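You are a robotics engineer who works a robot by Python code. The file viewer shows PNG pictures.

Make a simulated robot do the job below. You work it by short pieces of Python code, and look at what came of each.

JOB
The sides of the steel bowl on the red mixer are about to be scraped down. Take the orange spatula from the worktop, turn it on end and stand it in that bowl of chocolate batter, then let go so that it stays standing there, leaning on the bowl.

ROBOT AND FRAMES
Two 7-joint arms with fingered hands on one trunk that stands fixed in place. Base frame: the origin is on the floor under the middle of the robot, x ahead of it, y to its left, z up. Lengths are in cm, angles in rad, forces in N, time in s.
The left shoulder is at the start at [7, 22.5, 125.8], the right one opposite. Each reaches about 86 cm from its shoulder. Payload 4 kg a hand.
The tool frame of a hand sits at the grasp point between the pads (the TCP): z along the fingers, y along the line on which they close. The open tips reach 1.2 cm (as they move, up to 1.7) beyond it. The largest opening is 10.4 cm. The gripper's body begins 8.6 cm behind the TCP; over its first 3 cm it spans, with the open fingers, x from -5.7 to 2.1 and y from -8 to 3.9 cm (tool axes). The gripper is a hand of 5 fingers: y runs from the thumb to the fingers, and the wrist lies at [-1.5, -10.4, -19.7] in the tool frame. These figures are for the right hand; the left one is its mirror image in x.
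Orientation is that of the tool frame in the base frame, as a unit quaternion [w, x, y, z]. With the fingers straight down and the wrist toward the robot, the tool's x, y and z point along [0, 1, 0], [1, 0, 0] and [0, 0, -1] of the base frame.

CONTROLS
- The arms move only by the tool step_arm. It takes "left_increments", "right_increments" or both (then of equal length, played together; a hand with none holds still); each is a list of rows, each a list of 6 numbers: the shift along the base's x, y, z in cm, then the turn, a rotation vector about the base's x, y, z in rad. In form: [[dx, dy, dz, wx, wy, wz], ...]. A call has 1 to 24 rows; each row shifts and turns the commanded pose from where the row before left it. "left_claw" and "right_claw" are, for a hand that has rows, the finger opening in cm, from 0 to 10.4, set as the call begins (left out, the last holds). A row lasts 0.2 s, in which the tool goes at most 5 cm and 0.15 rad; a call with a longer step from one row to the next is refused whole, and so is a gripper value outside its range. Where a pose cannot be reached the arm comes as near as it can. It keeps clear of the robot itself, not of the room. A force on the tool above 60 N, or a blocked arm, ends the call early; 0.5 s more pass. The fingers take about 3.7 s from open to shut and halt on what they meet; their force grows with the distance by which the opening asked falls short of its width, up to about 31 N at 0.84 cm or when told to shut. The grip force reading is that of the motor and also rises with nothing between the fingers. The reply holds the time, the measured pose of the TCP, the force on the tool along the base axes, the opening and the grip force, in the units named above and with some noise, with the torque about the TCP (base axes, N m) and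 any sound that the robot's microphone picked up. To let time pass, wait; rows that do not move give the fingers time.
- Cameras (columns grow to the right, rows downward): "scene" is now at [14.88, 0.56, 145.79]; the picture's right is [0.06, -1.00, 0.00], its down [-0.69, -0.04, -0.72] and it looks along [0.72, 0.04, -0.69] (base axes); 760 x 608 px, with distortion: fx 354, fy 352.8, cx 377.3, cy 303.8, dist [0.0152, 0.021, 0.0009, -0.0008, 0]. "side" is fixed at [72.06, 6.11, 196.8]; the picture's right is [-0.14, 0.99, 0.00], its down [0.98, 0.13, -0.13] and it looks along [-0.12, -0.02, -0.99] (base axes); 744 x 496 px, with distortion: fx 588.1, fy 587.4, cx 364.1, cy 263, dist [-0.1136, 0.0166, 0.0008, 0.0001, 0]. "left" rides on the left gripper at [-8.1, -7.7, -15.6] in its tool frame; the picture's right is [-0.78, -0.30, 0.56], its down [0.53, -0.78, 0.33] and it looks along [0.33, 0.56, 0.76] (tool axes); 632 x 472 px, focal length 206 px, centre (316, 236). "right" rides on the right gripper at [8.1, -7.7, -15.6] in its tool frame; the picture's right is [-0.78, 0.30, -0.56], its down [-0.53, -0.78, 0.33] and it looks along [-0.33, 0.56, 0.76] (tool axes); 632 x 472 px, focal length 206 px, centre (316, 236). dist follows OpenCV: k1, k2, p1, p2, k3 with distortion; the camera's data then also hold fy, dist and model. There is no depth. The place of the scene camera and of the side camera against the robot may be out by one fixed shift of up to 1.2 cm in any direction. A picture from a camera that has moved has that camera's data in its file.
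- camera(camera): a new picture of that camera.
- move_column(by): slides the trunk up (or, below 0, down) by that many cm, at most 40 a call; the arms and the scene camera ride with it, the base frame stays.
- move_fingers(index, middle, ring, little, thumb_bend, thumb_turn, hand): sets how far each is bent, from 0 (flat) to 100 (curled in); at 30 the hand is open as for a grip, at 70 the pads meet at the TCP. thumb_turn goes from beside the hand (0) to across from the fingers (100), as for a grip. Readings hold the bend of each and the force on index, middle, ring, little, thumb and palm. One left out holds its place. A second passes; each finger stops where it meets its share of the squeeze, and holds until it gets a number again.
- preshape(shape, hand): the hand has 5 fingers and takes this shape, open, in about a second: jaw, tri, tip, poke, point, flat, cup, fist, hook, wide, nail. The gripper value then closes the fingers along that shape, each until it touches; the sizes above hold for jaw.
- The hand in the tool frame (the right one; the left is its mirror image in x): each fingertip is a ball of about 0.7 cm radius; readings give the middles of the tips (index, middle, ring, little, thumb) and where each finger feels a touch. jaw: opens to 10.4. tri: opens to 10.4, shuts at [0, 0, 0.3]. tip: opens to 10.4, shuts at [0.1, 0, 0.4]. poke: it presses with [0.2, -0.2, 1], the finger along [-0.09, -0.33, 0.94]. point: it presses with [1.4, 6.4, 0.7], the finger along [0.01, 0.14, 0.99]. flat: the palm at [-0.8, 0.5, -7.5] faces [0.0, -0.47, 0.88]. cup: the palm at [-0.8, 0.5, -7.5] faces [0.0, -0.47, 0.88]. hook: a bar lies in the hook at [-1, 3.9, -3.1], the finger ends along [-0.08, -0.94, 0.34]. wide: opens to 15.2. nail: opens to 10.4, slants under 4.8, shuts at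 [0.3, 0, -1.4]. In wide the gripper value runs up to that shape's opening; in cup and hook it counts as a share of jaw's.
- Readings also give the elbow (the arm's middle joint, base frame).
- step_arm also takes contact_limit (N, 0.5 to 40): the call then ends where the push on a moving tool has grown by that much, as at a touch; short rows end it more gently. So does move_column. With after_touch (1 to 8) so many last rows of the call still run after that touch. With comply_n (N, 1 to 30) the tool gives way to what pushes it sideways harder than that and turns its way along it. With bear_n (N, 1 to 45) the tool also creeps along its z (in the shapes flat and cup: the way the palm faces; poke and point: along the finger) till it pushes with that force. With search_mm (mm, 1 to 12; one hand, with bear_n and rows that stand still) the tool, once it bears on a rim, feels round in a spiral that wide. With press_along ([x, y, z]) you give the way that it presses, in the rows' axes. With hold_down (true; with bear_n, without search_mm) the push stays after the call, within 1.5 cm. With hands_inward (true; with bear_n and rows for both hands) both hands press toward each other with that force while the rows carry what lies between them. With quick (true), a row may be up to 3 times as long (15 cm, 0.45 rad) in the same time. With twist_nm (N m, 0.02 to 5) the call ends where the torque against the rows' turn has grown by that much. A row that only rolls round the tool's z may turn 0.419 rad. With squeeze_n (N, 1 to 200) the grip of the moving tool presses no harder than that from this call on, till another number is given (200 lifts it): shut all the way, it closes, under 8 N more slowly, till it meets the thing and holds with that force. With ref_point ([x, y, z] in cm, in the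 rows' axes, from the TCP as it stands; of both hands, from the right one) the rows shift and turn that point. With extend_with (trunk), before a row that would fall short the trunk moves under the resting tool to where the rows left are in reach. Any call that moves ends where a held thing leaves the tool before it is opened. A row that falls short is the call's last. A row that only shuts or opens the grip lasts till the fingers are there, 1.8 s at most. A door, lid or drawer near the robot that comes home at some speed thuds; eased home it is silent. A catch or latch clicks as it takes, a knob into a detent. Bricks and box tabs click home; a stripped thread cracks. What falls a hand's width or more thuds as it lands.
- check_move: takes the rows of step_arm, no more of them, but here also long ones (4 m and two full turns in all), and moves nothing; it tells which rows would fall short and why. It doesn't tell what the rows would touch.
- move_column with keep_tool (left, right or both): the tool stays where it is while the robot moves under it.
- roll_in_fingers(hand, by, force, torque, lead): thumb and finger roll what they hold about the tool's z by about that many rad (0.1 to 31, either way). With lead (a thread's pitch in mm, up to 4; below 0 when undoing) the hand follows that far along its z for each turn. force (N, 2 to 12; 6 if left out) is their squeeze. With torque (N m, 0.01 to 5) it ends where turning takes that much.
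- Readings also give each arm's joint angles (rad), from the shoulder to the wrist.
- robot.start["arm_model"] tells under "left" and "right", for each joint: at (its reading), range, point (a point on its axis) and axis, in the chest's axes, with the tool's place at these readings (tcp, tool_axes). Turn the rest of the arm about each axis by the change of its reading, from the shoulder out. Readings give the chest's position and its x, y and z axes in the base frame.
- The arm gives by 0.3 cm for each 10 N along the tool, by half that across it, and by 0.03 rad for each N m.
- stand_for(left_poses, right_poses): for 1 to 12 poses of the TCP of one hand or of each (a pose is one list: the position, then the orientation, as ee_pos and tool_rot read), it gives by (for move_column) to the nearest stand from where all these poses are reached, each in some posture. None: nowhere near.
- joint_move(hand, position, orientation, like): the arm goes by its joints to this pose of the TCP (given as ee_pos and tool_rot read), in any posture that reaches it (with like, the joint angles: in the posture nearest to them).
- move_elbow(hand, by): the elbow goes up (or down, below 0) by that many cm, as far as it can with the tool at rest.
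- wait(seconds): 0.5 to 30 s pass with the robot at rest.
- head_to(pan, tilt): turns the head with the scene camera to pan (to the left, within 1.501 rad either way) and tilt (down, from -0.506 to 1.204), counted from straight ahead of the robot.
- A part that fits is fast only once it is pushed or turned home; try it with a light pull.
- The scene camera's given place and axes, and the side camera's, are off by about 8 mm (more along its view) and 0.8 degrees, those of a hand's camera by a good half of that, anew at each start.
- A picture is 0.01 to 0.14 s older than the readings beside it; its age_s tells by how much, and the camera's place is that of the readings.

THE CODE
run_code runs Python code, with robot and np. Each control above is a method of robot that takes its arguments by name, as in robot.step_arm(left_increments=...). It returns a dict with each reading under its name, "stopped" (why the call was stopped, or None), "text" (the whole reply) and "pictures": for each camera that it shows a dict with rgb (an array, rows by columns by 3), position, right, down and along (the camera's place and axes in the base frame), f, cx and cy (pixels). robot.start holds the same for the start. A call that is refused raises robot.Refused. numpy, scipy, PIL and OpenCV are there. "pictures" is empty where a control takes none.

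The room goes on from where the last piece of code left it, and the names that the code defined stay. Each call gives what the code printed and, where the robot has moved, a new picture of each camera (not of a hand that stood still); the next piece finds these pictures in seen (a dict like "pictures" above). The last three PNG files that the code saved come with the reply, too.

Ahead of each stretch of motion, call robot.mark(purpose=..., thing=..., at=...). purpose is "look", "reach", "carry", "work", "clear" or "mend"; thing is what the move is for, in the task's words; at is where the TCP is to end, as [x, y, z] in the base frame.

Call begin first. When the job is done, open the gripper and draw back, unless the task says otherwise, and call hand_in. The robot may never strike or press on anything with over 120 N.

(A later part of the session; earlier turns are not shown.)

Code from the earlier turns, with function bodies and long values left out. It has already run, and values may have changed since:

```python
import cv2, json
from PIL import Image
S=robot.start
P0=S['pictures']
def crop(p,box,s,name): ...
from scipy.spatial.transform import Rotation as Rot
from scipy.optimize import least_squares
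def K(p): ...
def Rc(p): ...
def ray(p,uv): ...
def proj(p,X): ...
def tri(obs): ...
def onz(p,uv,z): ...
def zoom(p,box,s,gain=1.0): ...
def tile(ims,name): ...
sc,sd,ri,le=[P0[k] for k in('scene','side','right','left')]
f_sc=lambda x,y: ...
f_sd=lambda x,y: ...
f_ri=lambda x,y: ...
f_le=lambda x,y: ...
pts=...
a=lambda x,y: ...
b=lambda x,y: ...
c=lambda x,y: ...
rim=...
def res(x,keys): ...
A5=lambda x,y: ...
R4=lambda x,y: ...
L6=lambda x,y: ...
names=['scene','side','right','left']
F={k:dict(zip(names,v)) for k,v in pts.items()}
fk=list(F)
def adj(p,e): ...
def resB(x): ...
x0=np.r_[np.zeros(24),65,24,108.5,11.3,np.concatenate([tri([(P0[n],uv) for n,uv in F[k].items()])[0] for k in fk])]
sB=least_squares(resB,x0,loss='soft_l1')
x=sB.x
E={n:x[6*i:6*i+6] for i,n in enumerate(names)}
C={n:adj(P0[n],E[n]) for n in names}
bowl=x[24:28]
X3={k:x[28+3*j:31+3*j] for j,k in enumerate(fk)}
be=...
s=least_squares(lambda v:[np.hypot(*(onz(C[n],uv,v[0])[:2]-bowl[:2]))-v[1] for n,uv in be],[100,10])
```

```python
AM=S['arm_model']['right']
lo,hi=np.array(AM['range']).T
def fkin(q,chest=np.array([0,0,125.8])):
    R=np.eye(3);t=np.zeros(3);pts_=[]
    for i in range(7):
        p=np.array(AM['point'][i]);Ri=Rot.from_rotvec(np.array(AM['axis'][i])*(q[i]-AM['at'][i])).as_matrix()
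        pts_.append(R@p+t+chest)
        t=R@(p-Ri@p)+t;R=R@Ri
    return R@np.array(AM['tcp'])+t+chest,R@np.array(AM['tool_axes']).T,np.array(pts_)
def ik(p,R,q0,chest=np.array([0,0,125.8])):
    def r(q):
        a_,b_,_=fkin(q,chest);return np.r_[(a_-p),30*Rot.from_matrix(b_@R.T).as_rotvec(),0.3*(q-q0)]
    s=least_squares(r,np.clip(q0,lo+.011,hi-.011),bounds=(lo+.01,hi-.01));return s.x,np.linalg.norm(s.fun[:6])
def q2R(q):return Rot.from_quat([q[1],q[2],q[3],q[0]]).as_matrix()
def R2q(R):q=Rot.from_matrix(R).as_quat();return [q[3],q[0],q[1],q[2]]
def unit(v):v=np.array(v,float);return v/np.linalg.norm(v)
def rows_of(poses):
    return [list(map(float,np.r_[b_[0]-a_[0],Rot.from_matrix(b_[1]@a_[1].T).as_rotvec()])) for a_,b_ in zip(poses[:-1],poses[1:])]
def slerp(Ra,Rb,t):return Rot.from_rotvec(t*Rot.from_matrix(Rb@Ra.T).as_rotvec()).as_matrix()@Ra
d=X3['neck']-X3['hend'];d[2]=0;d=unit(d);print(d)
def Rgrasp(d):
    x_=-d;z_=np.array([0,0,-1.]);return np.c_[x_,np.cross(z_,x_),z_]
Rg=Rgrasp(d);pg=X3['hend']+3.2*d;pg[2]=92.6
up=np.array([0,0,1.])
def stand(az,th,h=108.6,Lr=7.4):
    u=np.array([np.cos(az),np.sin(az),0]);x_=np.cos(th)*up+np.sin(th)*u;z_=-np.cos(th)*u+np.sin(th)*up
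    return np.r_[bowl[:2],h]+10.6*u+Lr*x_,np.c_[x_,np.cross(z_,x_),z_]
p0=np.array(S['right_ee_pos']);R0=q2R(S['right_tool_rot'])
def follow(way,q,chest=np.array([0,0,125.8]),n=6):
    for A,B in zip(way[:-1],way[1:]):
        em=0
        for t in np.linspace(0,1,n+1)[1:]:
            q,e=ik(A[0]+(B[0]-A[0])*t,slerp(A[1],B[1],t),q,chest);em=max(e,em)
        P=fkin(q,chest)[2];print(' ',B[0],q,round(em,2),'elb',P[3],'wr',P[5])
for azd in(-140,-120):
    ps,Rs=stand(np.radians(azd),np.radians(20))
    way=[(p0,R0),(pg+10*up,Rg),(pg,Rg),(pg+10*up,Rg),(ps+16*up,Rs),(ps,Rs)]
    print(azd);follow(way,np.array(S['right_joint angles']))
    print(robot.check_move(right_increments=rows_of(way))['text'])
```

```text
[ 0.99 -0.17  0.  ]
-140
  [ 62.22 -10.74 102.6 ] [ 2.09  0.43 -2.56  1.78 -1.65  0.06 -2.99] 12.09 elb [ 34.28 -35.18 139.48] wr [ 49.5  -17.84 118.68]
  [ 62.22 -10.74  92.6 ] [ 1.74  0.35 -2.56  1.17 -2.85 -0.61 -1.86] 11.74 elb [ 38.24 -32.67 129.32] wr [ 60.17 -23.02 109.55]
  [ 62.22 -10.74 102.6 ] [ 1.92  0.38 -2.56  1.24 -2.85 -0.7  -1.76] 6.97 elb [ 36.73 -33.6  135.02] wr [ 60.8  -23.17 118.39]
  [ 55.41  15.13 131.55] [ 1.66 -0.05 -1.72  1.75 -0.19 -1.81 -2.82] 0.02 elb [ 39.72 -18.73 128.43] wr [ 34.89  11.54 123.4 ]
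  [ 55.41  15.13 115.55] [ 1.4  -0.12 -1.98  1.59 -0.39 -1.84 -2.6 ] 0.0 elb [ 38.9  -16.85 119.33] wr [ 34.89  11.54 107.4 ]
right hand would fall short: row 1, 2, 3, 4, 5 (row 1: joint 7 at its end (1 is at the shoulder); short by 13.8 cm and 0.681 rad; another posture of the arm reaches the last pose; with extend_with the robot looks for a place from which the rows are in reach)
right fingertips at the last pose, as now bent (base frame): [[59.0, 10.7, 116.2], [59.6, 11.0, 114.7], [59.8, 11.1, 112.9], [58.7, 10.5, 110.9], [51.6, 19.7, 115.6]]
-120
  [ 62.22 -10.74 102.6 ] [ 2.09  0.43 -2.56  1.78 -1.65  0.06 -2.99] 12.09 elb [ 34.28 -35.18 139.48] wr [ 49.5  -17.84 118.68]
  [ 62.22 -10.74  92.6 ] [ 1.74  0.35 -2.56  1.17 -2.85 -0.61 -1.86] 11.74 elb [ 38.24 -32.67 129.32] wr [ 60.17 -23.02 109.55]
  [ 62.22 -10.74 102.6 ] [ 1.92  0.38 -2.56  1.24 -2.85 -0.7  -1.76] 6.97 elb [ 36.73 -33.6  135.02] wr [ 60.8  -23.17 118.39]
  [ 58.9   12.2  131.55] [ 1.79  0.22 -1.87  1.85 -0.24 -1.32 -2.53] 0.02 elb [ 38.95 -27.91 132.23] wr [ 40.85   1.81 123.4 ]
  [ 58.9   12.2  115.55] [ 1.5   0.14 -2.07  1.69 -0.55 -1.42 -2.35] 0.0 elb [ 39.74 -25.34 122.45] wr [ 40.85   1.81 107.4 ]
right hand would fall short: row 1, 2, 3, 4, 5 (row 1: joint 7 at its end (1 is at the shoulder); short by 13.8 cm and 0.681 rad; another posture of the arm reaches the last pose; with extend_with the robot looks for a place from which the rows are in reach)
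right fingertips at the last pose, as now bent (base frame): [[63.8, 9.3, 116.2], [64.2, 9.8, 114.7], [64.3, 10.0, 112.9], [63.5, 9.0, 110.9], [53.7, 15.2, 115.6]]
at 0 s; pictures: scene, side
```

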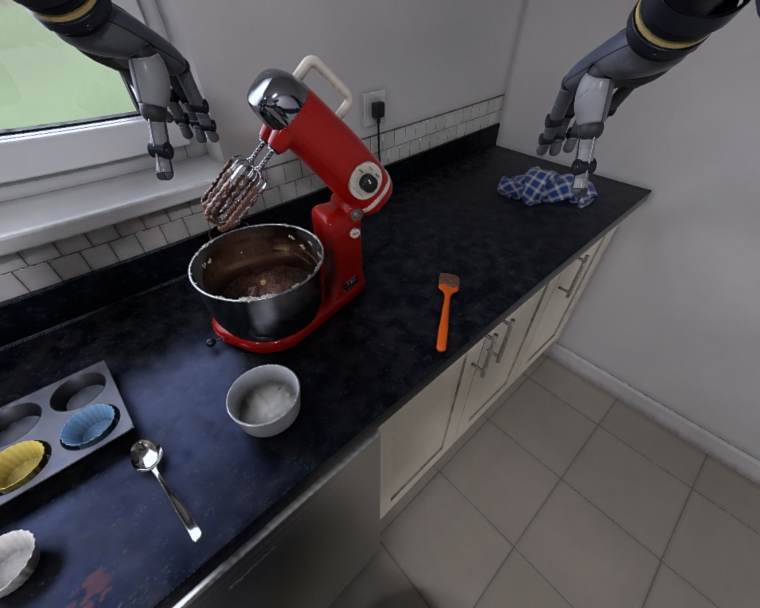

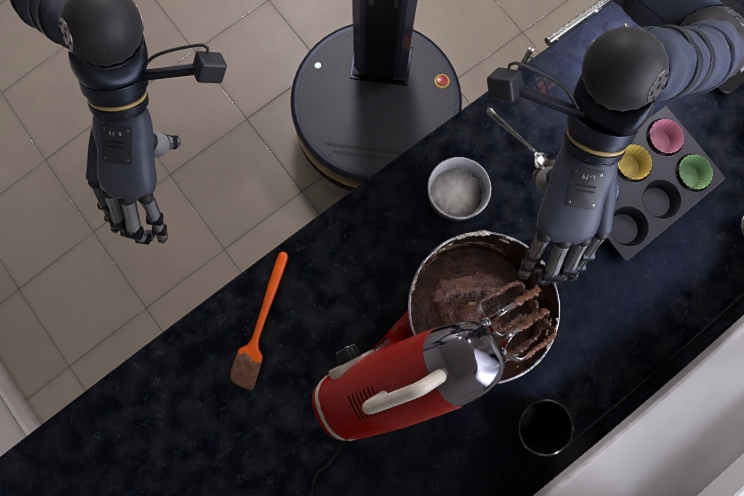

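```python
q0=np.array(S['right_joint angles'])
qf=q0.copy();qf[4]+=np.pi;qf[5]*=-1;qf[6]+=np.pi
for azd in(-130,-115):
    ps,Rs=stand(np.radians(azd),np.radians(20))
    way=[(p0,R0),(pg+10*up,Rg),(pg,Rg),(pg+10*up,Rg),(ps+16*up,Rs),(ps,Rs)]
    print(azd);follow(way,qf)
rng=np.random.default_rng(0)
for nm,(p_,R_) in{'pre':(pg+12*up,Rg),'grasp':(pg,Rg),'stand':(ps,Rs)}.items():
    print(nm);out=[]
    for i in range(40):
        q,e=ik(p_,R_,rng.uniform(lo,hi))
        if e<0.1:out.append(np.r_[q,fkin(q)[2][3]])
    for o in sorted(out,key=lambda o:(o[5]>0,o[2])):print('  ',o[:7],o[7:])
```

```text
-130
  [ 62.22 -10.74 102.6 ] [ 1.22  0.49 -1.03  1.2   1.61 -1.34 -0.83] 0.0 elb [ 35.47 -36.44 116.48] wr [ 61.95 -21.29 122.32]
  [ 62.22 -10.74  92.6 ] [ 1.08  0.45 -1.06  1.1   1.57 -1.2  -0.97] 0.0 elb [ 34.26 -35.36 112.27] wr [ 61.95 -21.29 112.32]
  [ 62.22 -10.74 102.6 ] [ 1.22  0.49 -1.03  1.2   1.61 -1.34 -0.83] 0.0 elb [ 35.47 -36.44 116.48] wr [ 61.95 -21.29 122.32]
  [ 57.02  13.51 131.55] [ 0.51 -0.39 -0.67  1.84 -0.83 -0.79  2.32] 0.02 elb [ 23.08  -8.75 100.41] wr [ 37.45   6.39 123.41]
  [ 57.02  13.51 115.55] [ 0.24 -0.27 -0.7   1.67 -1.37 -0.52  2.92] 0.0 elb [ 15.88 -12.54  95.56] wr [ 37.44   6.41 107.4 ]
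-115
  [ 62.22 -10.74 102.6 ] [ 1.22  0.49 -1.03  1.2   1.61 -1.34 -0.83] 0.0 elb [ 35.47 -36.44 116.48] wr [ 61.95 -21.29 122.32]
  [ 62.22 -10.74  92.6 ] [ 1.08  0.45 -1.06  1.1   1.57 -1.2  -0.97] 0.0 elb [ 34.26 -35.36 112.27] wr [ 61.95 -21.29 112.32]
  [ 62.22 -10.74 102.6 ] [ 1.22  0.49 -1.03  1.2   1.61 -1.34 -0.83] 0.0 elb [ 35.47 -36.44 116.48] wr [ 61.95 -21.29 122.32]
  [ 59.92  11.67 131.55] [ 0.53 -0.39 -0.41  1.83 -0.1  -0.61  1.74] 0.01 elb [ 23.72  -9.17 100.6 ] wr [ 42.85  -0.27 123.4 ]
  [ 59.92  11.67 115.55] [ 0.27 -0.26 -0.45  1.67 -0.09 -0.17  1.75] 0.0 elb [ 17.05 -13.06  95.76] wr [ 42.84  -0.25 107.4 ]
pre
   [ 1.42  0.55 -1.34  1.2   1.86 -1.2  -0.84] [ 35.9  -38.02 121.85]
   [ 1.32  0.52 -1.16  1.21  1.72 -1.3  -0.81] [ 35.81 -37.31 119.29]
   [ 1.09  0.35 -0.64  1.2   1.32 -1.58 -0.83] [ 35.54 -32.74 112.68]
   [ 1.03  0.26 -0.47  1.21  1.17 -1.69 -0.86] [ 35.43 -30.26 110.86]
   [ 0.97  0.08 -0.16  1.21  0.85 -1.86 -0.98] [ 35.24 -24.77 108.81]
   [ 2.01 -0.39  2.52  1.21 -1.66 -1.34 -2.06] [ 35.72 -10.98 137.4 ]
   [ 2.02 -0.37  2.56  1.21 -1.69 -1.32 -2.06] [ 35.74 -11.47 137.81]
   [ 2.02  0.32 -2.56  1.2  -0.03  0.81  1.72] [ 36.21 -31.95 138.02]
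   [ 2.02  0.32 -2.56  1.2  -0.03  0.81  1.72] [ 36.2  -31.96 138.03]
   [ 1.68  0.55 -1.83  1.21 -0.89  0.99  2.18] [ 36.07 -37.96 128.58]
   [ 1.4   0.54 -1.31  1.21 -1.31  1.22  2.31] [ 35.88 -37.93 121.38]
   [ 1.01  0.22 -0.39  1.21 -2.05  1.73  2.26] [ 35.38 -28.96 110.16]
   [ 0.99  0.17 -0.31  1.21 -2.13  1.78  2.23] [ 35.33 -27.61 109.59]
   [ 0.97 -0.12  0.15  1.2  -2.65  1.99  1.99] [ 35.13 -18.79 108.88]
   [ 0.97 -0.13  0.16  1.2  -2.66  2.    1.98] [ 35.12 -18.6  108.91]
   [ 2.   -0.39  2.52  1.2   1.48  1.34  1.08] [ 35.73 -10.99 137.37]
   [ 2.02 -0.37  2.56  1.21  1.45  1.32  1.08] [ 35.74 -11.48 137.82]
   [ 2.02 -0.37  2.56  1.2   1.45  1.32  1.08] [ 35.75 -11.49 137.81]
   [ 2.02 -0.37  2.56  1.2   1.45  1.32  1.08] [ 35.75 -11.5  137.81]
grasp
   [ 1.39  0.51 -1.69  1.1   2.09 -0.91 -1.05] [ 36.24 -36.84 120.22]
   [ 1.09  0.46 -1.08  1.1   1.59 -1.19 -0.97] [ 34.35 -35.52 112.6 ]
   [ 0.84  0.21 -0.41  1.1   1.03 -1.54 -1.06] [ 32.47 -28.49 105.63]
   [ 0.83  0.16 -0.32  1.1   0.95 -1.59 -1.09] [ 32.31 -27.08 105.06]
   [ 0.81  0.09 -0.19  1.1   0.82 -1.65 -1.14] [ 32.1  -24.95 104.46]
   [ 0.8  -0.06  0.06  1.1   0.56 -1.75 -1.26] [ 31.96 -20.69 104.23]
   [ 0.85 -0.27  0.45  1.1   0.14 -1.83 -1.49] [ 32.29 -14.41 106.14]
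   [ 1.67  0.4  -2.29  1.1  -0.38  0.72  1.78] [ 37.98 -33.85 127.57]
   [ 1.61  0.44 -2.15  1.1  -0.56  0.75  1.88] [ 37.6  -34.95 125.93]
   [ 1.58  0.45 -2.08  1.1  -0.64  0.77  1.92] [ 37.42 -35.38 125.17]
   [ 1.4   0.51 -1.71  1.1  -1.03  0.91  2.08] [ 36.29 -36.81 120.44]
   [ 1.14  0.48 -1.18  1.1  -1.47  1.14  2.17] [ 34.65 -36.05 113.83]
   [ 1.13  0.48 -1.18  1.1  -1.48  1.15  2.17] [ 34.63 -36.01 113.74]
   [ 1.05  0.44 -0.99  1.1  -1.62  1.24  2.17] [ 34.07 -34.94 111.52]
   [ 0.91  0.32 -0.65  1.1  -1.9   1.42  2.14] [ 33.05 -31.7  107.68]
   [ 1.72 -0.39  2.42  1.1   1.65  1.26  0.97] [ 37.85 -11.12 129.01]
   [ 1.72 -0.39  2.43  1.1   1.65  1.26  0.98] [ 37.85 -11.12 129.02]
   [ 1.72 -0.39  2.43  1.1   1.65  1.26  0.97] [ 37.85 -11.12 129.05]
   [ 1.76 -0.35  2.54  1.1   1.56  1.2   0.97] [ 38.14 -12.34 130.14]
   [ 1.77 -0.34  2.56  1.1   1.54  1.19  0.97] [ 38.19 -12.58 130.32]
stand
   [ 1.64  0.1  -2.25  1.67 -0.52 -1.38 -2.13] [ 39.97 -24.37 126.76]
   [ 1.5   0.2  -2.07  1.66 -0.64 -1.29 -2.28] [ 39.53 -27.21 122.47]
   [ 1.44  0.22 -2.    1.67 -0.68 -1.25 -2.34] [ 39.18 -28.04 120.78]
   [ 0.7   0.2  -1.08  1.66 -0.99 -0.65 -2.97] [ 28.72 -27.25 101.36]
   [ 0.68  0.19 -1.05  1.67 -0.99 -0.63 -2.99] [ 28.27 -26.9  100.9 ]
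   [ 0.48  0.04 -0.79  1.67 -0.95 -0.41  2.99] [ 23.52 -22.33  97.18]
   [ 0.43 -0.02 -0.71  1.67 -0.91 -0.34  2.86] [ 21.98 -20.47  96.41]
   [ 0.32 -0.17 -0.55  1.66 -0.57 -0.21  2.35] [ 18.82 -16.03  95.62]
   [ 0.3  -0.19 -0.52  1.66 -0.46 -0.19  2.2 ] [ 18.3  -15.18  95.62]
   [ 0.26 -0.27 -0.44  1.66 -0.02 -0.17  1.68] [ 16.88 -12.75  95.81]
   [ 0.24 -0.31 -0.41  1.66  0.19 -0.17  1.42] [ 16.28 -11.61  96.  ]
   [ 0.23 -0.35 -0.37  1.66  0.39 -0.19  1.18] [ 15.7  -10.45  96.28]
   [ 0.21 -0.39 -0.34  1.67  0.54 -0.21  0.99] [15.19 -9.39 96.59]
   [ 0.21 -0.39 -0.33  1.67  0.55 -0.21  0.97] [15.15 -9.3  96.62]
   [ 0.21 -0.39 -0.33  1.66  0.56 -0.21  0.97] [15.15 -9.3  96.62]
   [ 0.21 -0.39 -0.33  1.66  0.56 -0.21  0.96] [15.15 -9.3  96.61]
   [ 1.18  0.29 -1.67  1.66  2.31  1.06  0.59] [ 36.65 -30.1  113.35]
   [ 1.16  0.29 -1.65  1.66  2.31  1.04  0.57] [ 36.39 -30.15 112.79]
   [ 0.76  0.23 -1.16  1.66  2.16  0.71  0.24] [ 30.01 -28.15 102.78]
   [ 0.52  0.08 -0.85  1.66  2.15  0.47 -0.05] [ 24.67 -23.57  97.9 ]
   [ 0.42 -0.03 -0.71  1.66  2.23  0.34 -0.28] [ 21.89 -20.35  96.38]
   [ 0.28 -0.23 -0.48  1.67  2.85  0.18 -1.15] [ 17.66 -14.12  95.66]
   [ 0.24 -0.33 -0.39  1.66 -2.85  0.18 -1.84] [ 16.03 -11.13  96.11]
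   [ 0.23 -0.34 -0.38  1.67 -2.78  0.18 -1.92] [ 15.81 -10.69  96.22]
   [ 0.22 -0.36 -0.36  1.66 -2.73  0.19 -1.99] [ 15.64 -10.31  96.32]
   [ 0.21 -0.39 -0.33  1.66 -2.58  0.21 -2.18] [15.16 -9.3  96.62]
at 0 s; pictures: none, as the robot has not moved
```

```python
def sim(qa,qb,n=10,tip=None):
    pa=fkin(qa)[0];pb=fkin(qb)[0];Rl=None;tot=0
    for t in np.linspace(0,1,n+1):
        p_,R_,P=fkin(qa+(qb-qa)*t)
        if Rl is not None: tot+=np.linalg.norm(Rot.from_matrix(R_@Rl.T).as_rotvec())
        Rl=R_
        dev=np.linalg.norm(np.cross(p_-pa,unit(pb-pa)))
        print(f'{t:.1f}',p_,'dev %.1f'%dev,'cam',p_+R_@[8.1,-7.7,-15.6],'wr',P[5],'z',R_[:,2],'' if tip is None else p_+R_@tip)
    print('turn',tot)
for qg in([1.42,0.55,-1.34,1.2,1.86,-1.2,-0.84],[1.09,0.35,-0.64,1.2,1.32,-1.58,-0.83],[1.4,0.54,-1.31,1.21,-1.31,1.22,2.31]):
    qp,e=ik(pg+12*up,Rg,np.array(qg));print(qp,e);sim(q0,qp)
ps,Rs=stand(np.radians(-122),np.radians(20))
qa,_=ik(pg+12*up,Rg,np.array([1.3,0.5,-1.1,1.2,1.7,-1.3,-0.83]))
qb,e=ik(ps+16*up,Rs,np.array([1.3,0.3,-1.4,1.8,2.3,1.0,0.5]));print(qa,qb,e);sim(qa,qb,tip=np.array([-22,0,0.5]))
```

```text
[ 1.42  0.55 -1.34  1.21  1.86 -1.2  -0.84] 4.109424547553762e-05
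0.0 [ 58.25 -20.53 128.75] dev 0.0 cam [ 50.58 -12.42 144.36] wr [ 47.84 -22.02 148.48] z [-0. -0. -1.] 
0.1 [ 56.27 -10.35 128.44] dev 9.7 cam [ 50.84 -11.07 146.83] wr [ 49.89 -21.82 146.55] z [-0.19  0.42 -0.89] 
0.2 [ 53.7   -2.65 132.84] dev 18.8 cam [ 53.06 -12.17 149.48] wr [ 51.82 -21.65 144.47] z [-0.39  0.76 -0.52] 
0.3 [ 53.87   0.76 140.24] dev 24.4 cam [ 57.51 -15.26 150.15] wr [ 53.61 -21.51 142.26] z [-0.45  0.89  0.04] 
0.4 [ 58.52  -0.37 146.87] dev 25.5 cam [ 62.91 -19.05 147.18] wr [ 55.26 -21.38 139.93] z [-0.24  0.79  0.57] 
0.5 [ 66.73  -4.72 148.74] dev 24.4 cam [ 67.12 -22.04 140.49] wr [ 56.77 -21.29 137.5 ] z [0.19 0.5  0.84] 
0.6 [ 75.31  -9.96 143.8 ] dev 24.0 cam [ 68.26 -23.18 131.81] wr [ 58.12 -21.22 134.99] z [0.67 0.16 0.73] 
0.7 [ 80.41 -13.79 133.03] dev 23.5 cam [ 65.86 -22.31 123.87] wr [ 59.32 -21.19 132.39] z [ 0.96 -0.09  0.27] 
0.8 [ 79.5  -14.87 120.07] dev 19.6 cam [ 61.09 -20.17 119.02] wr [ 60.36 -21.19 129.74] z [ 0.92 -0.19 -0.34] 
0.9 [ 72.61 -13.35 109.48] dev 11.1 cam [ 56.11 -18.02 118.09] wr [ 61.23 -21.22 127.05] z [ 0.55 -0.13 -0.82] 
1.0 [ 62.22 -10.74 104.6 ] dev 0.0 cam [ 52.94 -16.98 120.2 ] wr [ 61.95 -21.29 124.32] z [-0.  0. -1.] 
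turn 6.075609359534951
[ 1.09  0.35 -0.64  1.2   1.32 -1.58 -0.83] 4.60452278995392e-05
0.0 [ 58.25 -20.53 128.75] dev 0.0 cam [ 50.58 -12.42 144.36] wr [ 47.84 -22.02 148.48] z [-0. -0. -1.] 
0.1 [ 57.29  -9.42 130.11] dev 10.9 cam [ 50.58 -11.16 148.  ] wr [ 49.65 -21.87 147.04] z [-0.12  0.47 -0.87] 
0.2 [ 55.25  -1.62 136.45] dev 20.6 cam [ 52.29 -12.99 151.62] wr [ 51.43 -21.76 145.38] z [-0.31  0.83 -0.47] 
0.3 [ 55.43   0.48 145.51] dev 25.8 cam [ 56.21 -17.22 152.87] wr [ 53.15 -21.67 143.52] z [-0.38  0.92  0.13] 
0.4 [ 59.8   -3.1  152.96] dev 25.6 cam [ 61.39 -21.99 149.99] wr [ 54.8  -21.61 141.44] z [-0.22  0.7   0.68] 
0.5 [ 67.76  -9.99 154.52] dev 23.1 cam [ 65.78 -25.2  142.98] wr [ 56.36 -21.56 139.14] z [0.16 0.29 0.94] 
0.6 [ 76.24 -16.6  148.28] dev 23.1 cam [ 67.41 -25.58 133.8 ] wr [ 57.81 -21.51 136.61] z [ 0.61 -0.13  0.79] 
0.7 [ 81.34 -19.86 135.8 ] dev 24.0 cam [ 65.59 -23.37 125.42] wr [ 59.12 -21.48 133.86] z [ 0.89 -0.36  0.28] 
0.8 [ 80.34 -18.76 121.39] dev 20.7 cam [ 61.22 -20.04 120.22] wr [ 60.27 -21.43 130.89] z [ 0.86 -0.36 -0.36] 
0.9 [ 73.12 -14.72 109.98] dev 11.9 cam [ 56.35 -17.49 118.88] wr [ 61.22 -21.37 127.7 ] z [ 0.52 -0.19 -0.83] 
1.0 [ 62.22 -10.74 104.6 ] dev 0.0 cam [ 52.94 -16.98 120.2 ] wr [ 61.95 -21.29 124.32] z [-0.  0. -1.] 
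turn 6.235214620095412
[ 1.4   0.54 -1.31  1.2  -1.31  1.22  2.31] 2.9648060226706507e-05
0.0 [ 58.25 -20.53 128.75] dev 0.0 cam [ 50.58 -12.42 144.36] wr [ 47.84 -22.02 148.48] z [-0. -0. -1.] 
0.1 [ 59.65 -17.46 126.93] dev 2.4 cam [ 55.69 -12.86 145.13] wr [ 49.89 -21.85 146.56] z [-0.03  0.33 -0.95] 
0.2 [ 61.41 -15.08 125.42] dev 4.5 cam [ 60.46 -15.24 144.59] wr [ 51.81 -21.7  144.5 ] z [ 0.04  0.59 -0.81] 
0.3 [ 63.38 -13.57 123.85] dev 6.1 cam [ 64.07 -18.93 142.26] wr [ 53.6  -21.57 142.3 ] z [ 0.2   0.74 -0.64] 
0.4 [ 65.25 -12.95 121.88] dev 7.1 cam [ 65.81 -22.95 138.25] wr [ 55.25 -21.46 139.98] z [ 0.41  0.76 -0.5 ] 
0.5 [ 66.65 -13.   119.33] dev 7.4 cam [ 65.34 -26.24 133.16] wr [ 56.76 -21.37 137.56] z [ 0.62  0.65 -0.45] 
0.6 [ 67.24 -13.36 116.23] dev 7.0 cam [ 62.89 -27.91 127.95] wr [ 58.12 -21.3  135.04] z [ 0.74  0.45 -0.5 ] 
0.7 [ 66.89 -13.6  112.84] dev 5.9 cam [ 59.23 -27.5  123.63] wr [ 59.32 -21.25 132.45] z [ 0.74  0.22 -0.63] 
0.8 [ 65.67 -13.36 109.54] dev 4.3 cam [ 55.57 -25.08 120.89] wr [ 60.36 -21.24 129.79] z [ 0.6   0.04 -0.8 ] 
0.9 [ 63.94 -12.41 106.71] dev 2.2 cam [ 53.16 -21.25 119.9 ] wr [ 61.23 -21.25 127.07] z [ 0.33 -0.04 -0.94] 
1.0 [ 62.22 -10.74 104.6 ] dev 0.0 cam [ 52.94 -16.98 120.2 ] wr [ 61.95 -21.28 124.32] z [ 0. -0. -1.] 
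turn 5.125424653097415
[ 1.3   0.51 -1.12  1.2   1.69 -1.32 -0.81] [ 1.36  0.23 -1.43  1.85  2.72  1.23  0.16] 0.0039027089789948153
0.0 [ 62.22 -10.74 104.6 ] dev 0.0 cam [ 52.94 -16.98 120.2 ] wr [ 61.95 -21.29 124.32] z [-0.  0. -1.] [ 83.91 -14.42 104.1 ]
0.1 [ 62.83  -3.21 107.76] dev 3.9 cam [ 52.25 -12.09 121.07] wr [ 60.68 -17.94 124.45] z [ 0.06  0.23 -0.97] [ 84.21  -8.41 107.31]
0.2 [ 62.57   3.4  111.9 ] dev 6.3 cam [ 51.21  -7.65 122.72] wr [ 59.15 -14.75 124.52] z [ 0.09  0.45 -0.89] [ 83.51  -3.1  110.06]
0.3 [ 61.73   8.72 116.61] dev 7.2 cam [ 49.93  -3.92 124.93] wr [ 57.38 -11.73 124.53] z [ 0.09  0.65 -0.75] [ 82.06   1.56 112.2 ]
0.4 [ 60.68  12.59 121.42] dev 6.9 cam [ 48.59  -1.05 127.43] wr [ 55.39  -8.92 124.5 ] z [ 0.09  0.81 -0.58] [ 80.06   5.64 113.67]
0.5 [ 59.72  15.01 125.87] dev 5.7 cam [ 47.33   0.91 129.88] wr [ 53.2   -6.33 124.42] z [ 0.09  0.92 -0.38] [ 77.64   9.22 114.49]
0.6 [ 59.07  16.14 129.51] dev 4.2 cam [ 46.26   2.06 131.99] wr [ 50.83  -3.99 124.29] z [ 0.11  0.98 -0.17] [ 74.92  12.33 114.73]
0.7 [ 58.78  16.21 132.02] dev 2.6 cam [ 45.39   2.54 133.52] wr [ 48.31  -1.9  124.12] z [0.16 0.99 0.02] [ 71.99  14.96 114.47]
0.8 [ 58.75  15.49 133.19] dev 1.4 cam [ 44.62   2.55 134.33] wr [ 45.66  -0.08 123.91] z [0.25 0.95 0.18] [ 68.93  17.04 113.75]
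0.9 [ 58.75  14.19 132.99] dev 0.6 cam [ 43.81   2.24 134.4 ] wr [ 42.92   1.45 123.66] z [0.36 0.89 0.29] [ 65.83  18.49 112.6 ]
1.0 [ 58.51  12.44 131.55] dev 0.0 cam [ 42.74   1.73 133.83] wr [ 40.11   2.69 123.39] z [0.5  0.8  0.34] [ 62.75  19.22 111.05]
turn 2.615950917903454
at 0 s; pictures: none, as the robot has not moved
```

```python
def RgA(d):
    z_=np.array([0,0,-1.]);return np.c_[d,np.cross(z_,d),z_]
def standA(az,th,h=108.6,Lr=5.6):
    u=np.array([np.cos(az),np.sin(az),0]);s_=np.cos(th)*up+np.sin(th)*u;z_=-np.cos(th)*u+np.sin(th)*up
    return np.r_[bowl[:2],h]+10.6*u+Lr*s_,np.c_[-s_,np.cross(z_,-s_),z_]
Rg=RgA(d);pg=X3['hend']+4.8*d;pg[2]=92.6
ppre=pg+np.array([-2,-3,10.])
follow([(p0,R0),(ppre,Rg),(pg,Rg)],q0)
qa,_=ik(pg+np.array([-5,-5,15]),Rg,np.array([1.5,0.2,-1.3,1.2,-1.9,1.7,-0.6]))
for azd in(-140,-120):
    ps,Rs=standA(np.radians(azd),np.radians(20))
    qb,e=ik(ps+16*up,Rs,np.array([1.5,0.3,-1.5,1.6,-0.7,-1.0,0.7]));qc,e2=ik(ps,Rs,qb);print(qa,qb,e,qc,e2);sim(qa,qb,tip=np.array([20.3,0,0.5]))
    way=[(p0,R0),(ppre,Rg),(pg,Rg),(pg+np.array([-5,-5,15]),Rg),(ps+16*up,Rs),(ps,Rs)]
    print(robot.check_move(right_increments=rows_of(way))['text'])
nn=unit([-0.81,-0.585,0]);mm=unit([-0.585,0.81,0]);B0=np.r_[bowl[:2],0]
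Mx=lambda m_,n_,z_:B0+m_*mm+n_*nn+z_*up
for k in('tilt','hinge','knob','label','beatN','beatF'):print(k,(X3[k]-B0)@mm,(X3[k]-B0)@nn)
caps={'head':(Mx(-9.5,0,132),Mx(-23,0,116),5.6),'knob':(Mx(-20.7,0,119.3),Mx(-20.7,4,119.3),2.2),'col':(Mx(-18,0,95),Mx(-18,0,110),5.5),
'beatN':(Mx(-2,2.1,122),Mx(4,2.1,117.5),3),'beatF':(Mx(-2,-2.1,122),Mx(4,-2.1,117.5),3)}
def overlay(p,caps,box,s=3):
    im=np.array(zoom(p,box,s,1.3))
    for k,(A,B,r) in caps.items():
        for t in np.linspace(0,1,3):
            c_=A+(B-A)*t;v=unit(c_-p['position']);e1=unit(np.cross(v,[0.3,0.2,1]));e2=np.cross(v,e1)
            an=np.linspace(0,2*np.pi,30);uv=(proj(p,c_+r*(np.outer(np.cos(an),e1)+np.outer(np.sin(an),e2)))-box[:2])*s
            cv2.polylines(im,[uv.astype(np.int32)],False,(0,255,0),1)
    return Image.fromarray(im)
overlay(C['scene'],caps,(170,40,490,380)).save('a.png');overlay(C['side'],caps,(280,200,600,470)).save('b.png');overlay(C['left'],caps,(270,20,500,340)).save('c.png')
```

```text
[ 61.79 -14.01 102.6 ] [ 1.58  0.14 -1.71  0.98 -1.85  2.   -0.63] 0.0 elb [ 39.94 -25.02 125.69] wr [ 62.06  -3.47 122.32]
  [ 63.79 -11.01  92.6 ] [ 1.4  -0.1  -1.78  0.55 -1.93  1.81 -0.74] 0.0 elb [ 39.08 -17.35 119.8 ] wr [ 64.05  -0.47 112.32]
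[ 1.76  0.25 -1.84  1.22 -1.63  2.   -0.53] [ 1.86  0.36 -1.97  1.72 -1.51 -0.61  1.52] 0.015477602410872099 [ 1.56  0.28 -2.11  1.58 -1.67 -0.82  1.43] 0.002420340560784868
0.0 [ 58.79 -16.01 107.6 ] dev 0.0 cam [ 68.07  -9.77 123.2 ] wr [ 59.06  -5.47 127.32] z [ 0.  0. -1.] [ 78.81 -19.4  107.1 ]
0.1 [ 61.86 -11.86 106.09] dev 4.9 cam [ 67.58  -9.42 124.24] wr [ 58.06  -5.19 127.09] z [ 0.23  0.18 -0.96] [ 81.3  -16.81 109.25]
0.2 [ 64.24  -7.2  105.79] dev 8.8 cam [ 66.64  -9.42 124.7 ] wr [ 57.04  -4.96 126.85] z [ 0.41  0.37 -0.83] [ 82.41 -14.7  110.89]
0.3 [ 65.78  -2.39 106.62] dev 11.6 cam [ 65.43  -9.55 124.42] wr [ 55.99  -4.77 126.59] z [ 0.55  0.52 -0.66] [ 82.48 -12.84 111.54]
0.4 [ 66.42   2.25 108.41] dev 13.2 cam [ 64.1   -9.51 123.4 ] wr [ 54.92  -4.63 126.31] z [ 0.64  0.62 -0.45] [ 81.81 -10.73 111.06]
0.5 [ 66.2    6.45 110.98] dev 13.5 cam [ 62.69  -9.01 121.8 ] wr [ 53.81  -4.53 126.03] z [ 0.69  0.68 -0.25] [ 80.54  -7.87 109.66]
0.6 [ 65.2   10.01 114.16] dev 12.7 cam [ 61.16  -7.84 119.93] wr [ 52.69  -4.47 125.73] z [ 0.72  0.69 -0.06] [ 78.65  -3.84 107.88]
0.7 [ 63.53  12.79 117.78] dev 10.8 cam [ 59.4   -5.94 118.17] wr [ 51.54  -4.47 125.43] z [0.73 0.67 0.09] [ 75.99   1.45 106.44]
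0.8 [ 61.33  14.69 121.69] dev 8.0 cam [ 57.29  -3.45 116.9 ] wr [ 50.38  -4.5  125.13] z [0.74 0.64 0.2 ] [ 72.33   7.72 106.1 ]
0.9 [ 58.74  15.62 125.76] dev 4.3 cam [ 54.74  -0.66 116.43] wr [ 49.19  -4.58 124.83] z [0.74 0.62 0.28] [ 67.52  14.31 107.49]
1.0 [ 55.87  15.53 129.86] dev 0.0 cam [ 51.71   1.99 116.91] wr [ 47.98  -4.7  124.52] z [0.72 0.6  0.34] [ 61.55  20.3  110.96]
turn 3.1722867623743154
every row is in reach
right fingertips at the last pose, as now bent (base frame): [[52.4, 20.2, 113.4], [51.9, 20.0, 115.0], [51.2, 19.3, 116.5], [49.6, 17.7, 117.3], [59.7, 11.0, 113.9]]
[ 1.76  0.25 -1.84  1.22 -1.63  2.   -0.53] [ 2.02  0.15 -2.43  1.29 -1.84 -1.25  2.23] 0.013598127600432594 [ 1.69  0.09 -2.49  1.13 -1.91 -1.34  2.05] 0.0023506930134135286
0.0 [ 58.79 -16.01 107.6 ] dev 0.0 cam [ 68.07  -9.77 123.2 ] wr [ 59.06  -5.47 127.32] z [ 0.  0. -1.] [ 78.81 -19.4  107.1 ]
0.1 [ 64.45 -12.42 106.42] dev 6.4 cam [ 68.36 -10.22 125.08] wr [ 58.89  -5.34 126.89] z [ 0.34  0.16 -0.93] [ 83.07 -18.62 111.66]
0.2 [ 69.35  -8.4  107.03] dev 11.7 cam [ 67.91 -11.03 125.98] wr [ 58.75  -5.32 126.48] z [ 0.6   0.31 -0.73] [ 85.12 -18.32 115.11]
0.3 [ 73.02  -4.21 108.99] dev 15.4 cam [ 67.32 -11.85 125.65] wr [ 58.65  -5.41 126.09] z [ 0.77  0.43 -0.48] [ 85.98 -17.89 116.56]
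0.4 [ 75.21  -0.08 111.83] dev 17.5 cam [ 66.99 -12.22 124.21] wr [ 58.58  -5.61 125.72] z [ 0.84  0.5  -0.21] [ 86.51 -16.44 115.93]
0.5 [ 75.85   3.81 115.11] dev 17.9 cam [ 67.04 -11.73 122.12] wr [ 58.54  -5.92 125.39] z [0.85 0.53 0.01] [ 86.98 -13.13 113.88]
0.6 [ 75.     7.28 118.51] dev 16.9 cam [ 67.19 -10.19 119.93] wr [ 58.52  -6.33 125.1 ] z [0.82 0.54 0.18] [ 86.89  -7.58 111.42]
0.7 [ 72.74  10.15 121.79] dev 14.4 cam [ 66.93  -7.77 118.12] wr [ 58.54  -6.85 124.86] z [0.78 0.56 0.28] [ 85.22  -0.12 109.5 ]
0.8 [ 69.2   12.22 124.81] dev 10.7 cam [ 65.75  -4.97 117.  ] wr [ 58.58  -7.46 124.68] z [0.72 0.61 0.33] [ 80.9    8.06 108.74]
0.9 [ 64.59  13.18 127.52] dev 5.8 cam [ 63.37  -2.58 116.63] wr [ 58.63  -8.17 124.56] z [0.62 0.7  0.35] [ 73.34  15.15 109.3 ]
1.0 [ 59.2   12.74 129.86] dev 0.0 cam [ 59.92  -1.41 116.91] wr [ 58.71  -8.98 124.52] z [0.47 0.81 0.34] [ 62.91  19.16 110.96]
turn 3.7041534341419666
every row is in reach
right fingertips at the last pose, as now bent (base frame): [[54.3, 16.0, 113.4], [54.0, 15.6, 115.0], [53.5, 14.8, 116.5], [52.5, 12.7, 117.3], [64.3, 9.8, 113.9]]
tilt -19.111824355408096 1.1941529368338202
hinge -19.453650135550546 1.4514583869444293
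knob -20.65567530027396 4.504108437812966
label -16.956771330773396 1.8006297101748174
beatN -3.752551945695853 -0.9166486765036165
beatF -3.7590093940408766 -5.128717753443731
at 0 s; pictures: scene, side, a.png, b.png, c.png
```

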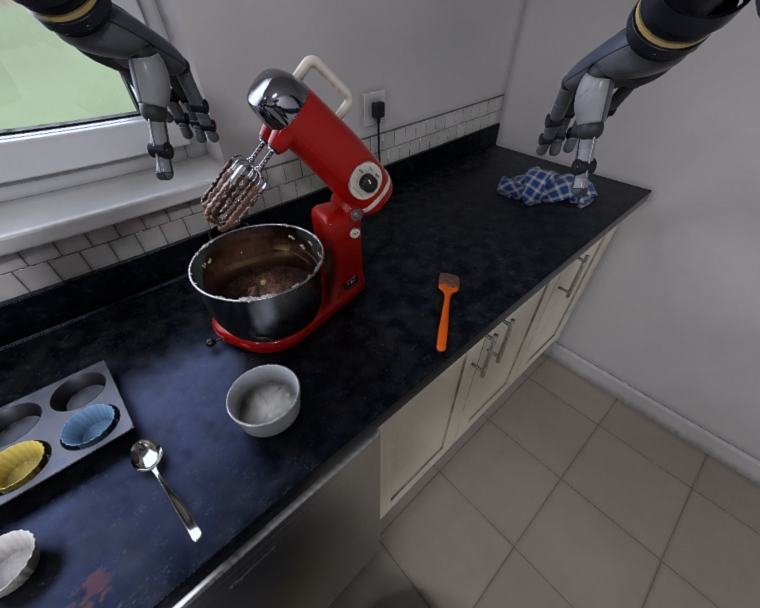

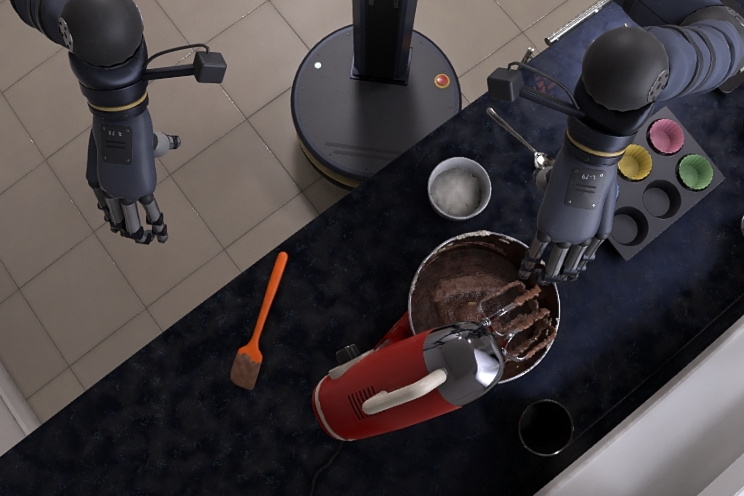

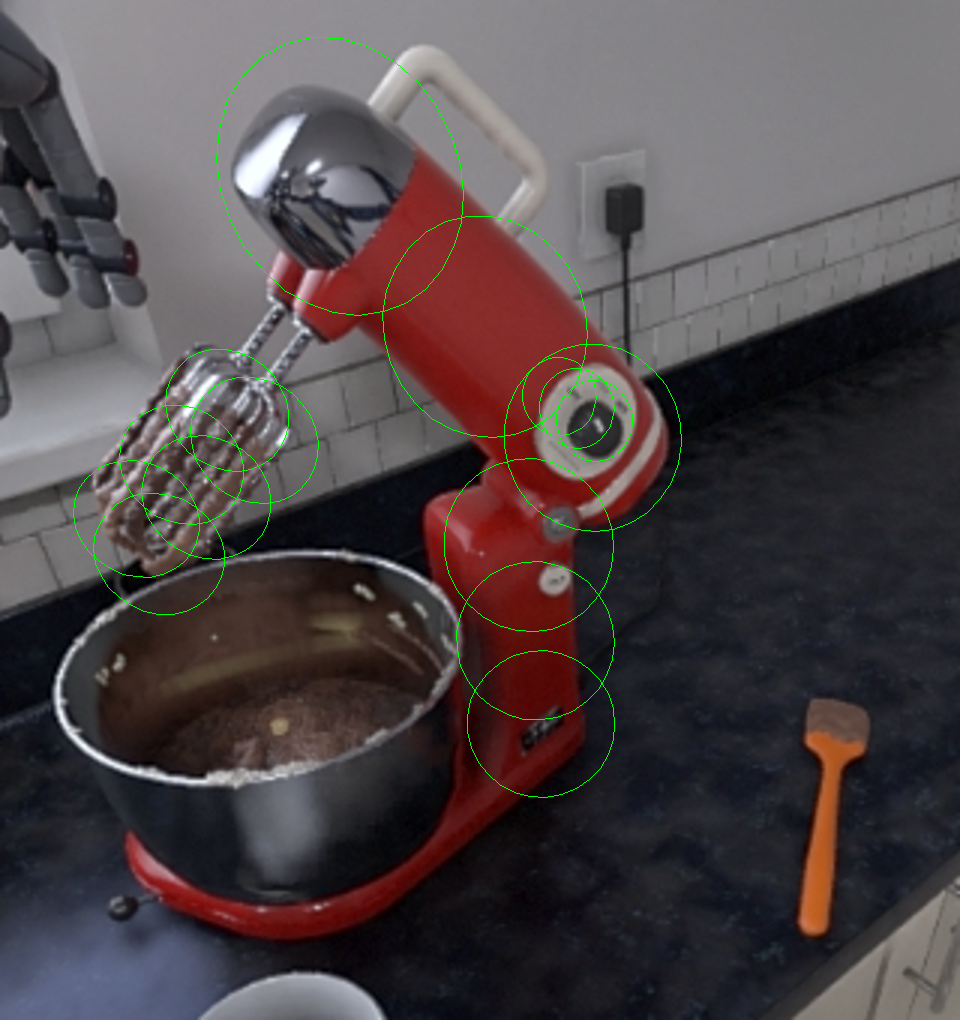

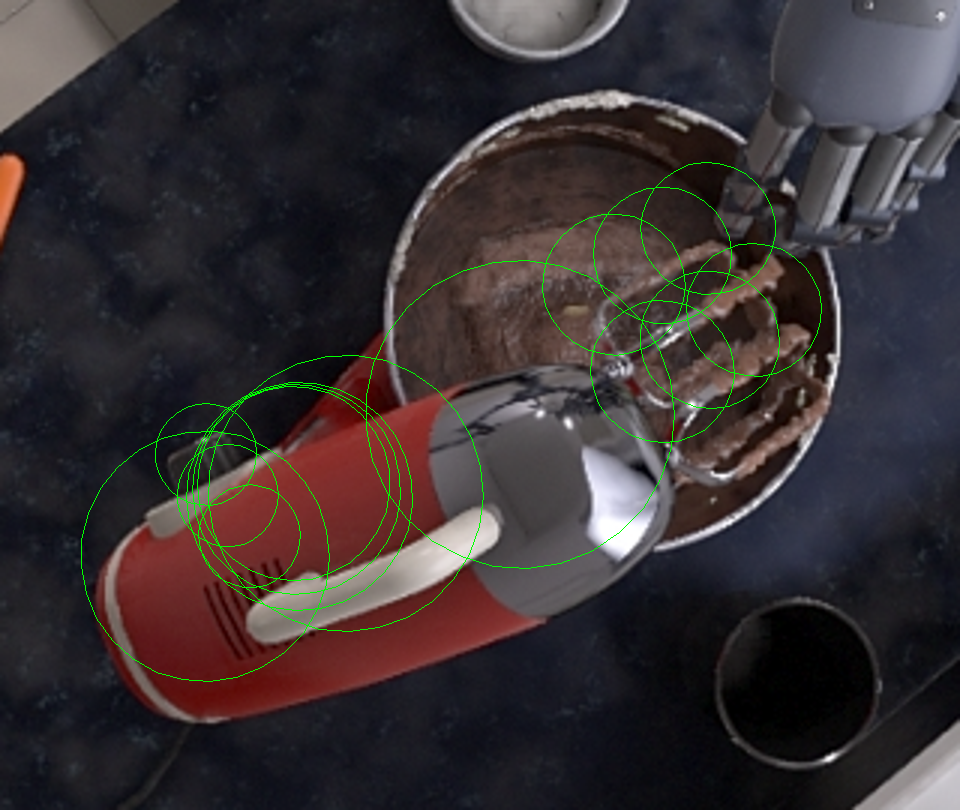

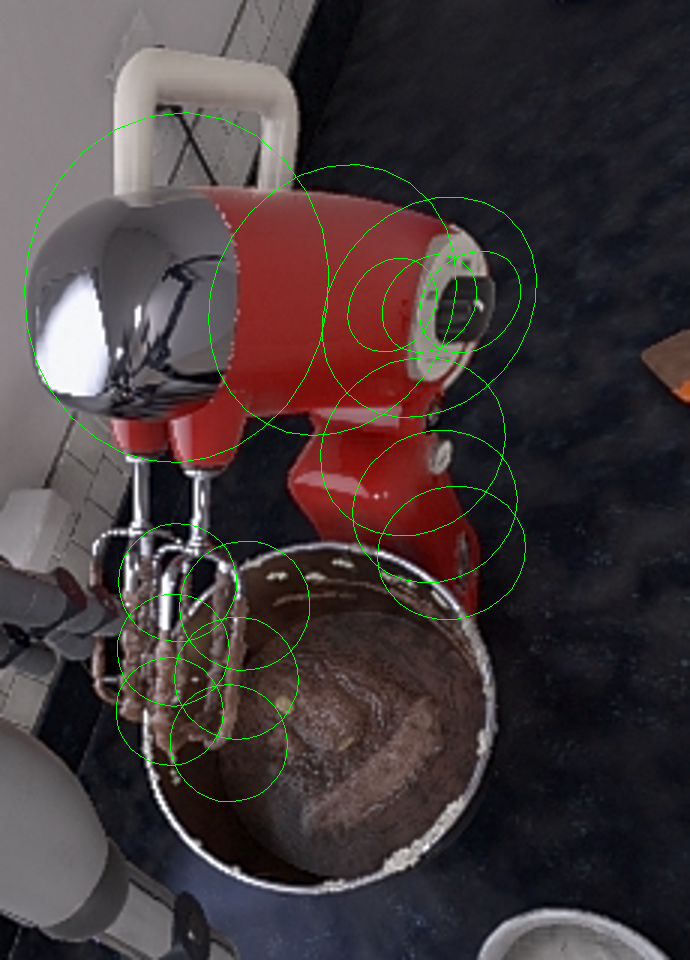

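```python
caps={'head':(Mx(-8.5,-3,131),Mx(-23,-3,116),5.4),'knob':(Mx(-20.7,0,119.3),Mx(-20.7,3.5,119.3),2.2),'col':(Mx(-17.5,-3,95),Mx(-17.5,-3,110),5.8),
'beatN':(Mx(-2,-0.9,122),Mx(4,-0.9,117),3),'beatF':(Mx(-2,-5.1,122),Mx(4,-5.1,117),3),
'Lfing':(np.array([63,24,131.]),np.array([62,25,138.]),2.5),'Lthumb':(np.array([51,24,130.]),np.array([53,24,140.]),2),'Lcam':(np.array([48.5,15.5,147.]),np.array([49,22,147.]),2.7),'Lpalm':(np.array([58,25.5,139.]),np.array([46.5,25.5,150.]),4.5),
'sugar':(np.array([44.5,19,94.]),np.array([44.5,19,94.1]),6.8)}
def dseg(P,A,B):
    t=np.clip((P-A)@(B-A)/((B-A)@(B-A)),0,1);return np.linalg.norm(P-A-t*(B-A))
def dbowl(P):
    r=np.hypot(*(P[:2]-bowl[:2]))
    return np.hypot(r-11.3,P[2]-108.6) if (P[2]>108.6) else abs(r-(11.3-0.12*(108.6-P[2])))
hand=[('tcp',[0,0,0],2),('kn',[-1,3.5,-6],3),('lit',[-4.3,2,-4],2),('th',[0,-4,-6],2),('palm',[-1.5,-3,-11],4.5),('wr',[-1.5,-10.4,-19.7],4.5),('cam',[8.5,-8.4,-16.6],2.5)]
spat=[('tipA',[20,2,0.6],0.6),('tipB',[20,-2,0.6],0.6),('bl',[15,0,0.6],2.4),('nk',[9,0,0.6],1)]
def clear(poses,parts):
    best={}
    for i,(p_,R_) in enumerate(poses):
        for n,o,r in parts:
            P=p_+R_@np.array(o,float)
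            ds={k:dseg(P,A,B)-rr-r for k,(A,B,rr) in caps.items()};ds['bowl']=dbowl(P)-r
            for k,v in ds.items():
                if k not in best or v<best[k][0]:best[k]=(round(float(v),1),n,i)
    return best
def bez(Ps,t):
    Ps=[np.array(p,float) for p in Ps]
    while len(Ps)>1:Ps=[a_+(b_-a_)*t for a_,b_ in zip(Ps[:-1],Ps[1:])]
    return Ps[0]
def ease(n,k=3):
    v=np.minimum(1,np.minimum(np.arange(1,n+1),np.arange(n,0,-1))/k);return np.r_[0,np.cumsum(v)/v.sum()]
def cur(r):return np.array(r['right_ee_pos']),q2R(r['right_tool_rot'])
def show(r):
    print('stopped',r['stopped'])
    print('\n'.join(l for l in r['text'].split('\n') if not l.startswith('left_') and not l.startswith('chest axes') and not l.startswith('head')))
ppre=pg+np.array([0,0,5.5])
poses=[(bez([p0,[59,-19,110],ppre+[0,-0.5,6],ppre],t),slerp(R0,Rg,t)) for t in ease(17)]
rows=rows_of(poses);ra=np.array(rows);print(np.linalg.norm(ra[:,:3],axis=1).max(),np.linalg.norm(ra[:,3:],axis=1).max())
print(clear(poses+[(pg,Rg)],hand))
print(robot.check_move(right_increments=rows+[[0,0,-6,0,0,0]])['text'])
```

```text
3.3070433114066797 0.11591145455671564
{'head': (5.3, 'cam', 15), 'knob': (3.6, 'cam', 14), 'col': (7.7, 'cam', 18), 'beatN': (16.1, 'wr', 17), 'beatF': (19.1, 'wr', 17), 'Lfing': (20.5, 'wr', 15), 'Lthumb': (22.4, 'wr', 13), 'Lcam': (21.4, 'cam', 3), 'Lpalm': (23.7, 'wr', 13), 'sugar': (21.8, 'wr', 18), 'bowl': (8.8, 'wr', 18)}
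every row is in reach
right fingertips at the last pose, as now bent (base frame): [[63.3, -16.9, 91.8], [61.6, -16.8, 91.7], [59.9, -16.5, 92.1], [58.4, -16.0, 94.0], [64.6, -5.3, 91.9]]
at 0 s; pictures: scene, side
```

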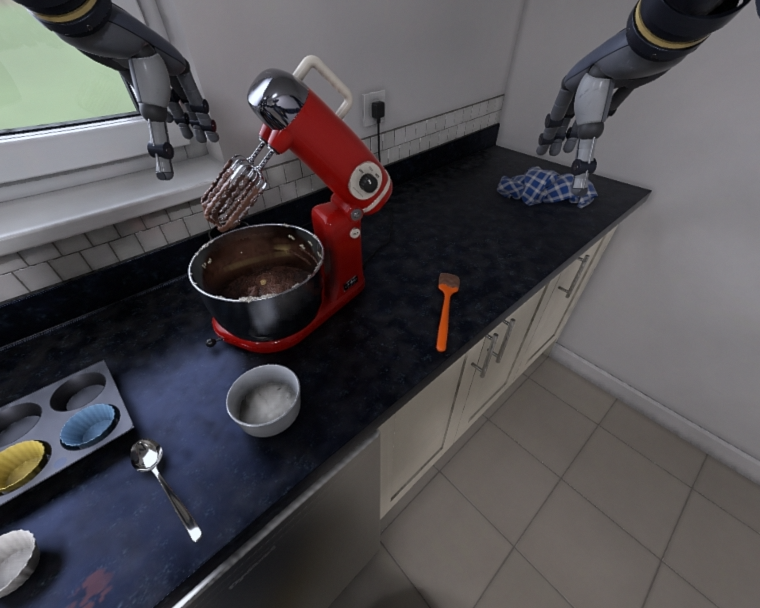

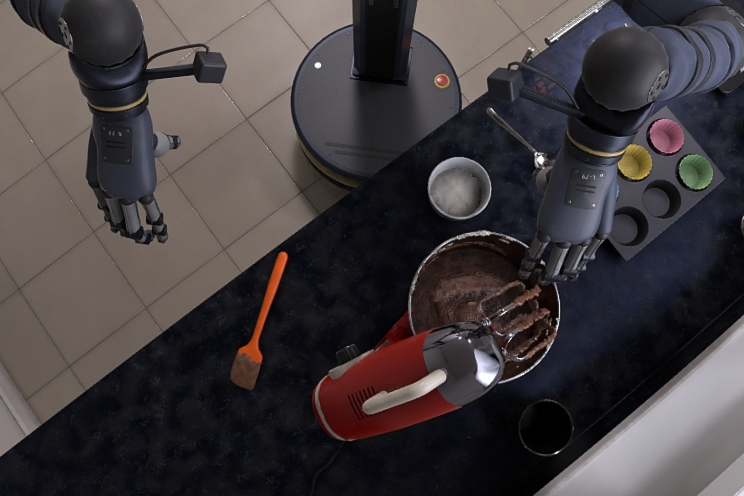

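```python
ppre=pg+np.array([0,0,4.2])
poses=[(bez([p0,[58.5,-19,112],ppre+[-1.5,-2,6],ppre],t),slerp(R0,Rg,t)) for t in ease(17)]
print(clear(poses,hand))
robot.mark(purpose='reach',thing='orange spatula',at=[float(v) for v in pg])
r=robot.step_arm(right_increments=rows_of(poses),right_claw=4.0);show(r)
cmd=poses[-1]
```

```text
{'head': (5.7, 'cam', 17), 'knob': (4.6, 'cam', 14), 'col': (8.0, 'cam', 16), 'beatN': (16.4, 'wr', 17), 'beatF': (19.4, 'wr', 17), 'Lfing': (21.3, 'wr', 15), 'Lthumb': (23.0, 'wr', 13), 'Lcam': (21.2, 'cam', 3), 'Lpalm': (24.7, 'wr', 13), 'sugar': (23.9, 'palm', 17), 'bowl': (10.6, 'wr', 17)}
stopped None
time_s: 3.8
right_ee_pos: [63.61, -10.98, 96.88]
right_tool_rot: [-0.002, 0.996, -0.084, 0.0]
right_wrist_force: [1.5, 0.3, -0.1]
right_torque: [0.02, 0.01, 0.0]
right_gripper_width: 4.04
right_gripper_force: 0.0
right_shape: jaw
right_bend: [55.0, 55.0, 54.0, 55.0, 55.0, 100.0]
right_finger forces: [0.0, 0.0, 0.0, 0.0, 0.0, 0.1]
right_fingertips: [[0.6, 2.7, 0.44], [-1.15, 2.75, 0.34], [-2.66, 2.81, 0.06], [-4.28, 2.98, -1.29], [-0.09, -2.84, 0.32]]
right_joint angles: [1.489, -0.04, -1.794, 0.684, -1.855, 1.871, -0.703]
right_elbow: [39.79, -19.34, 122.68]
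right joints allow a turn about the tool's z of: [0.175, -2.443]
trunk travel left (down, up): [-75.3, 18.7]
chest position: [0.0, -0.05, 125.89]
at 4 s; pictures: scene, right, side
```

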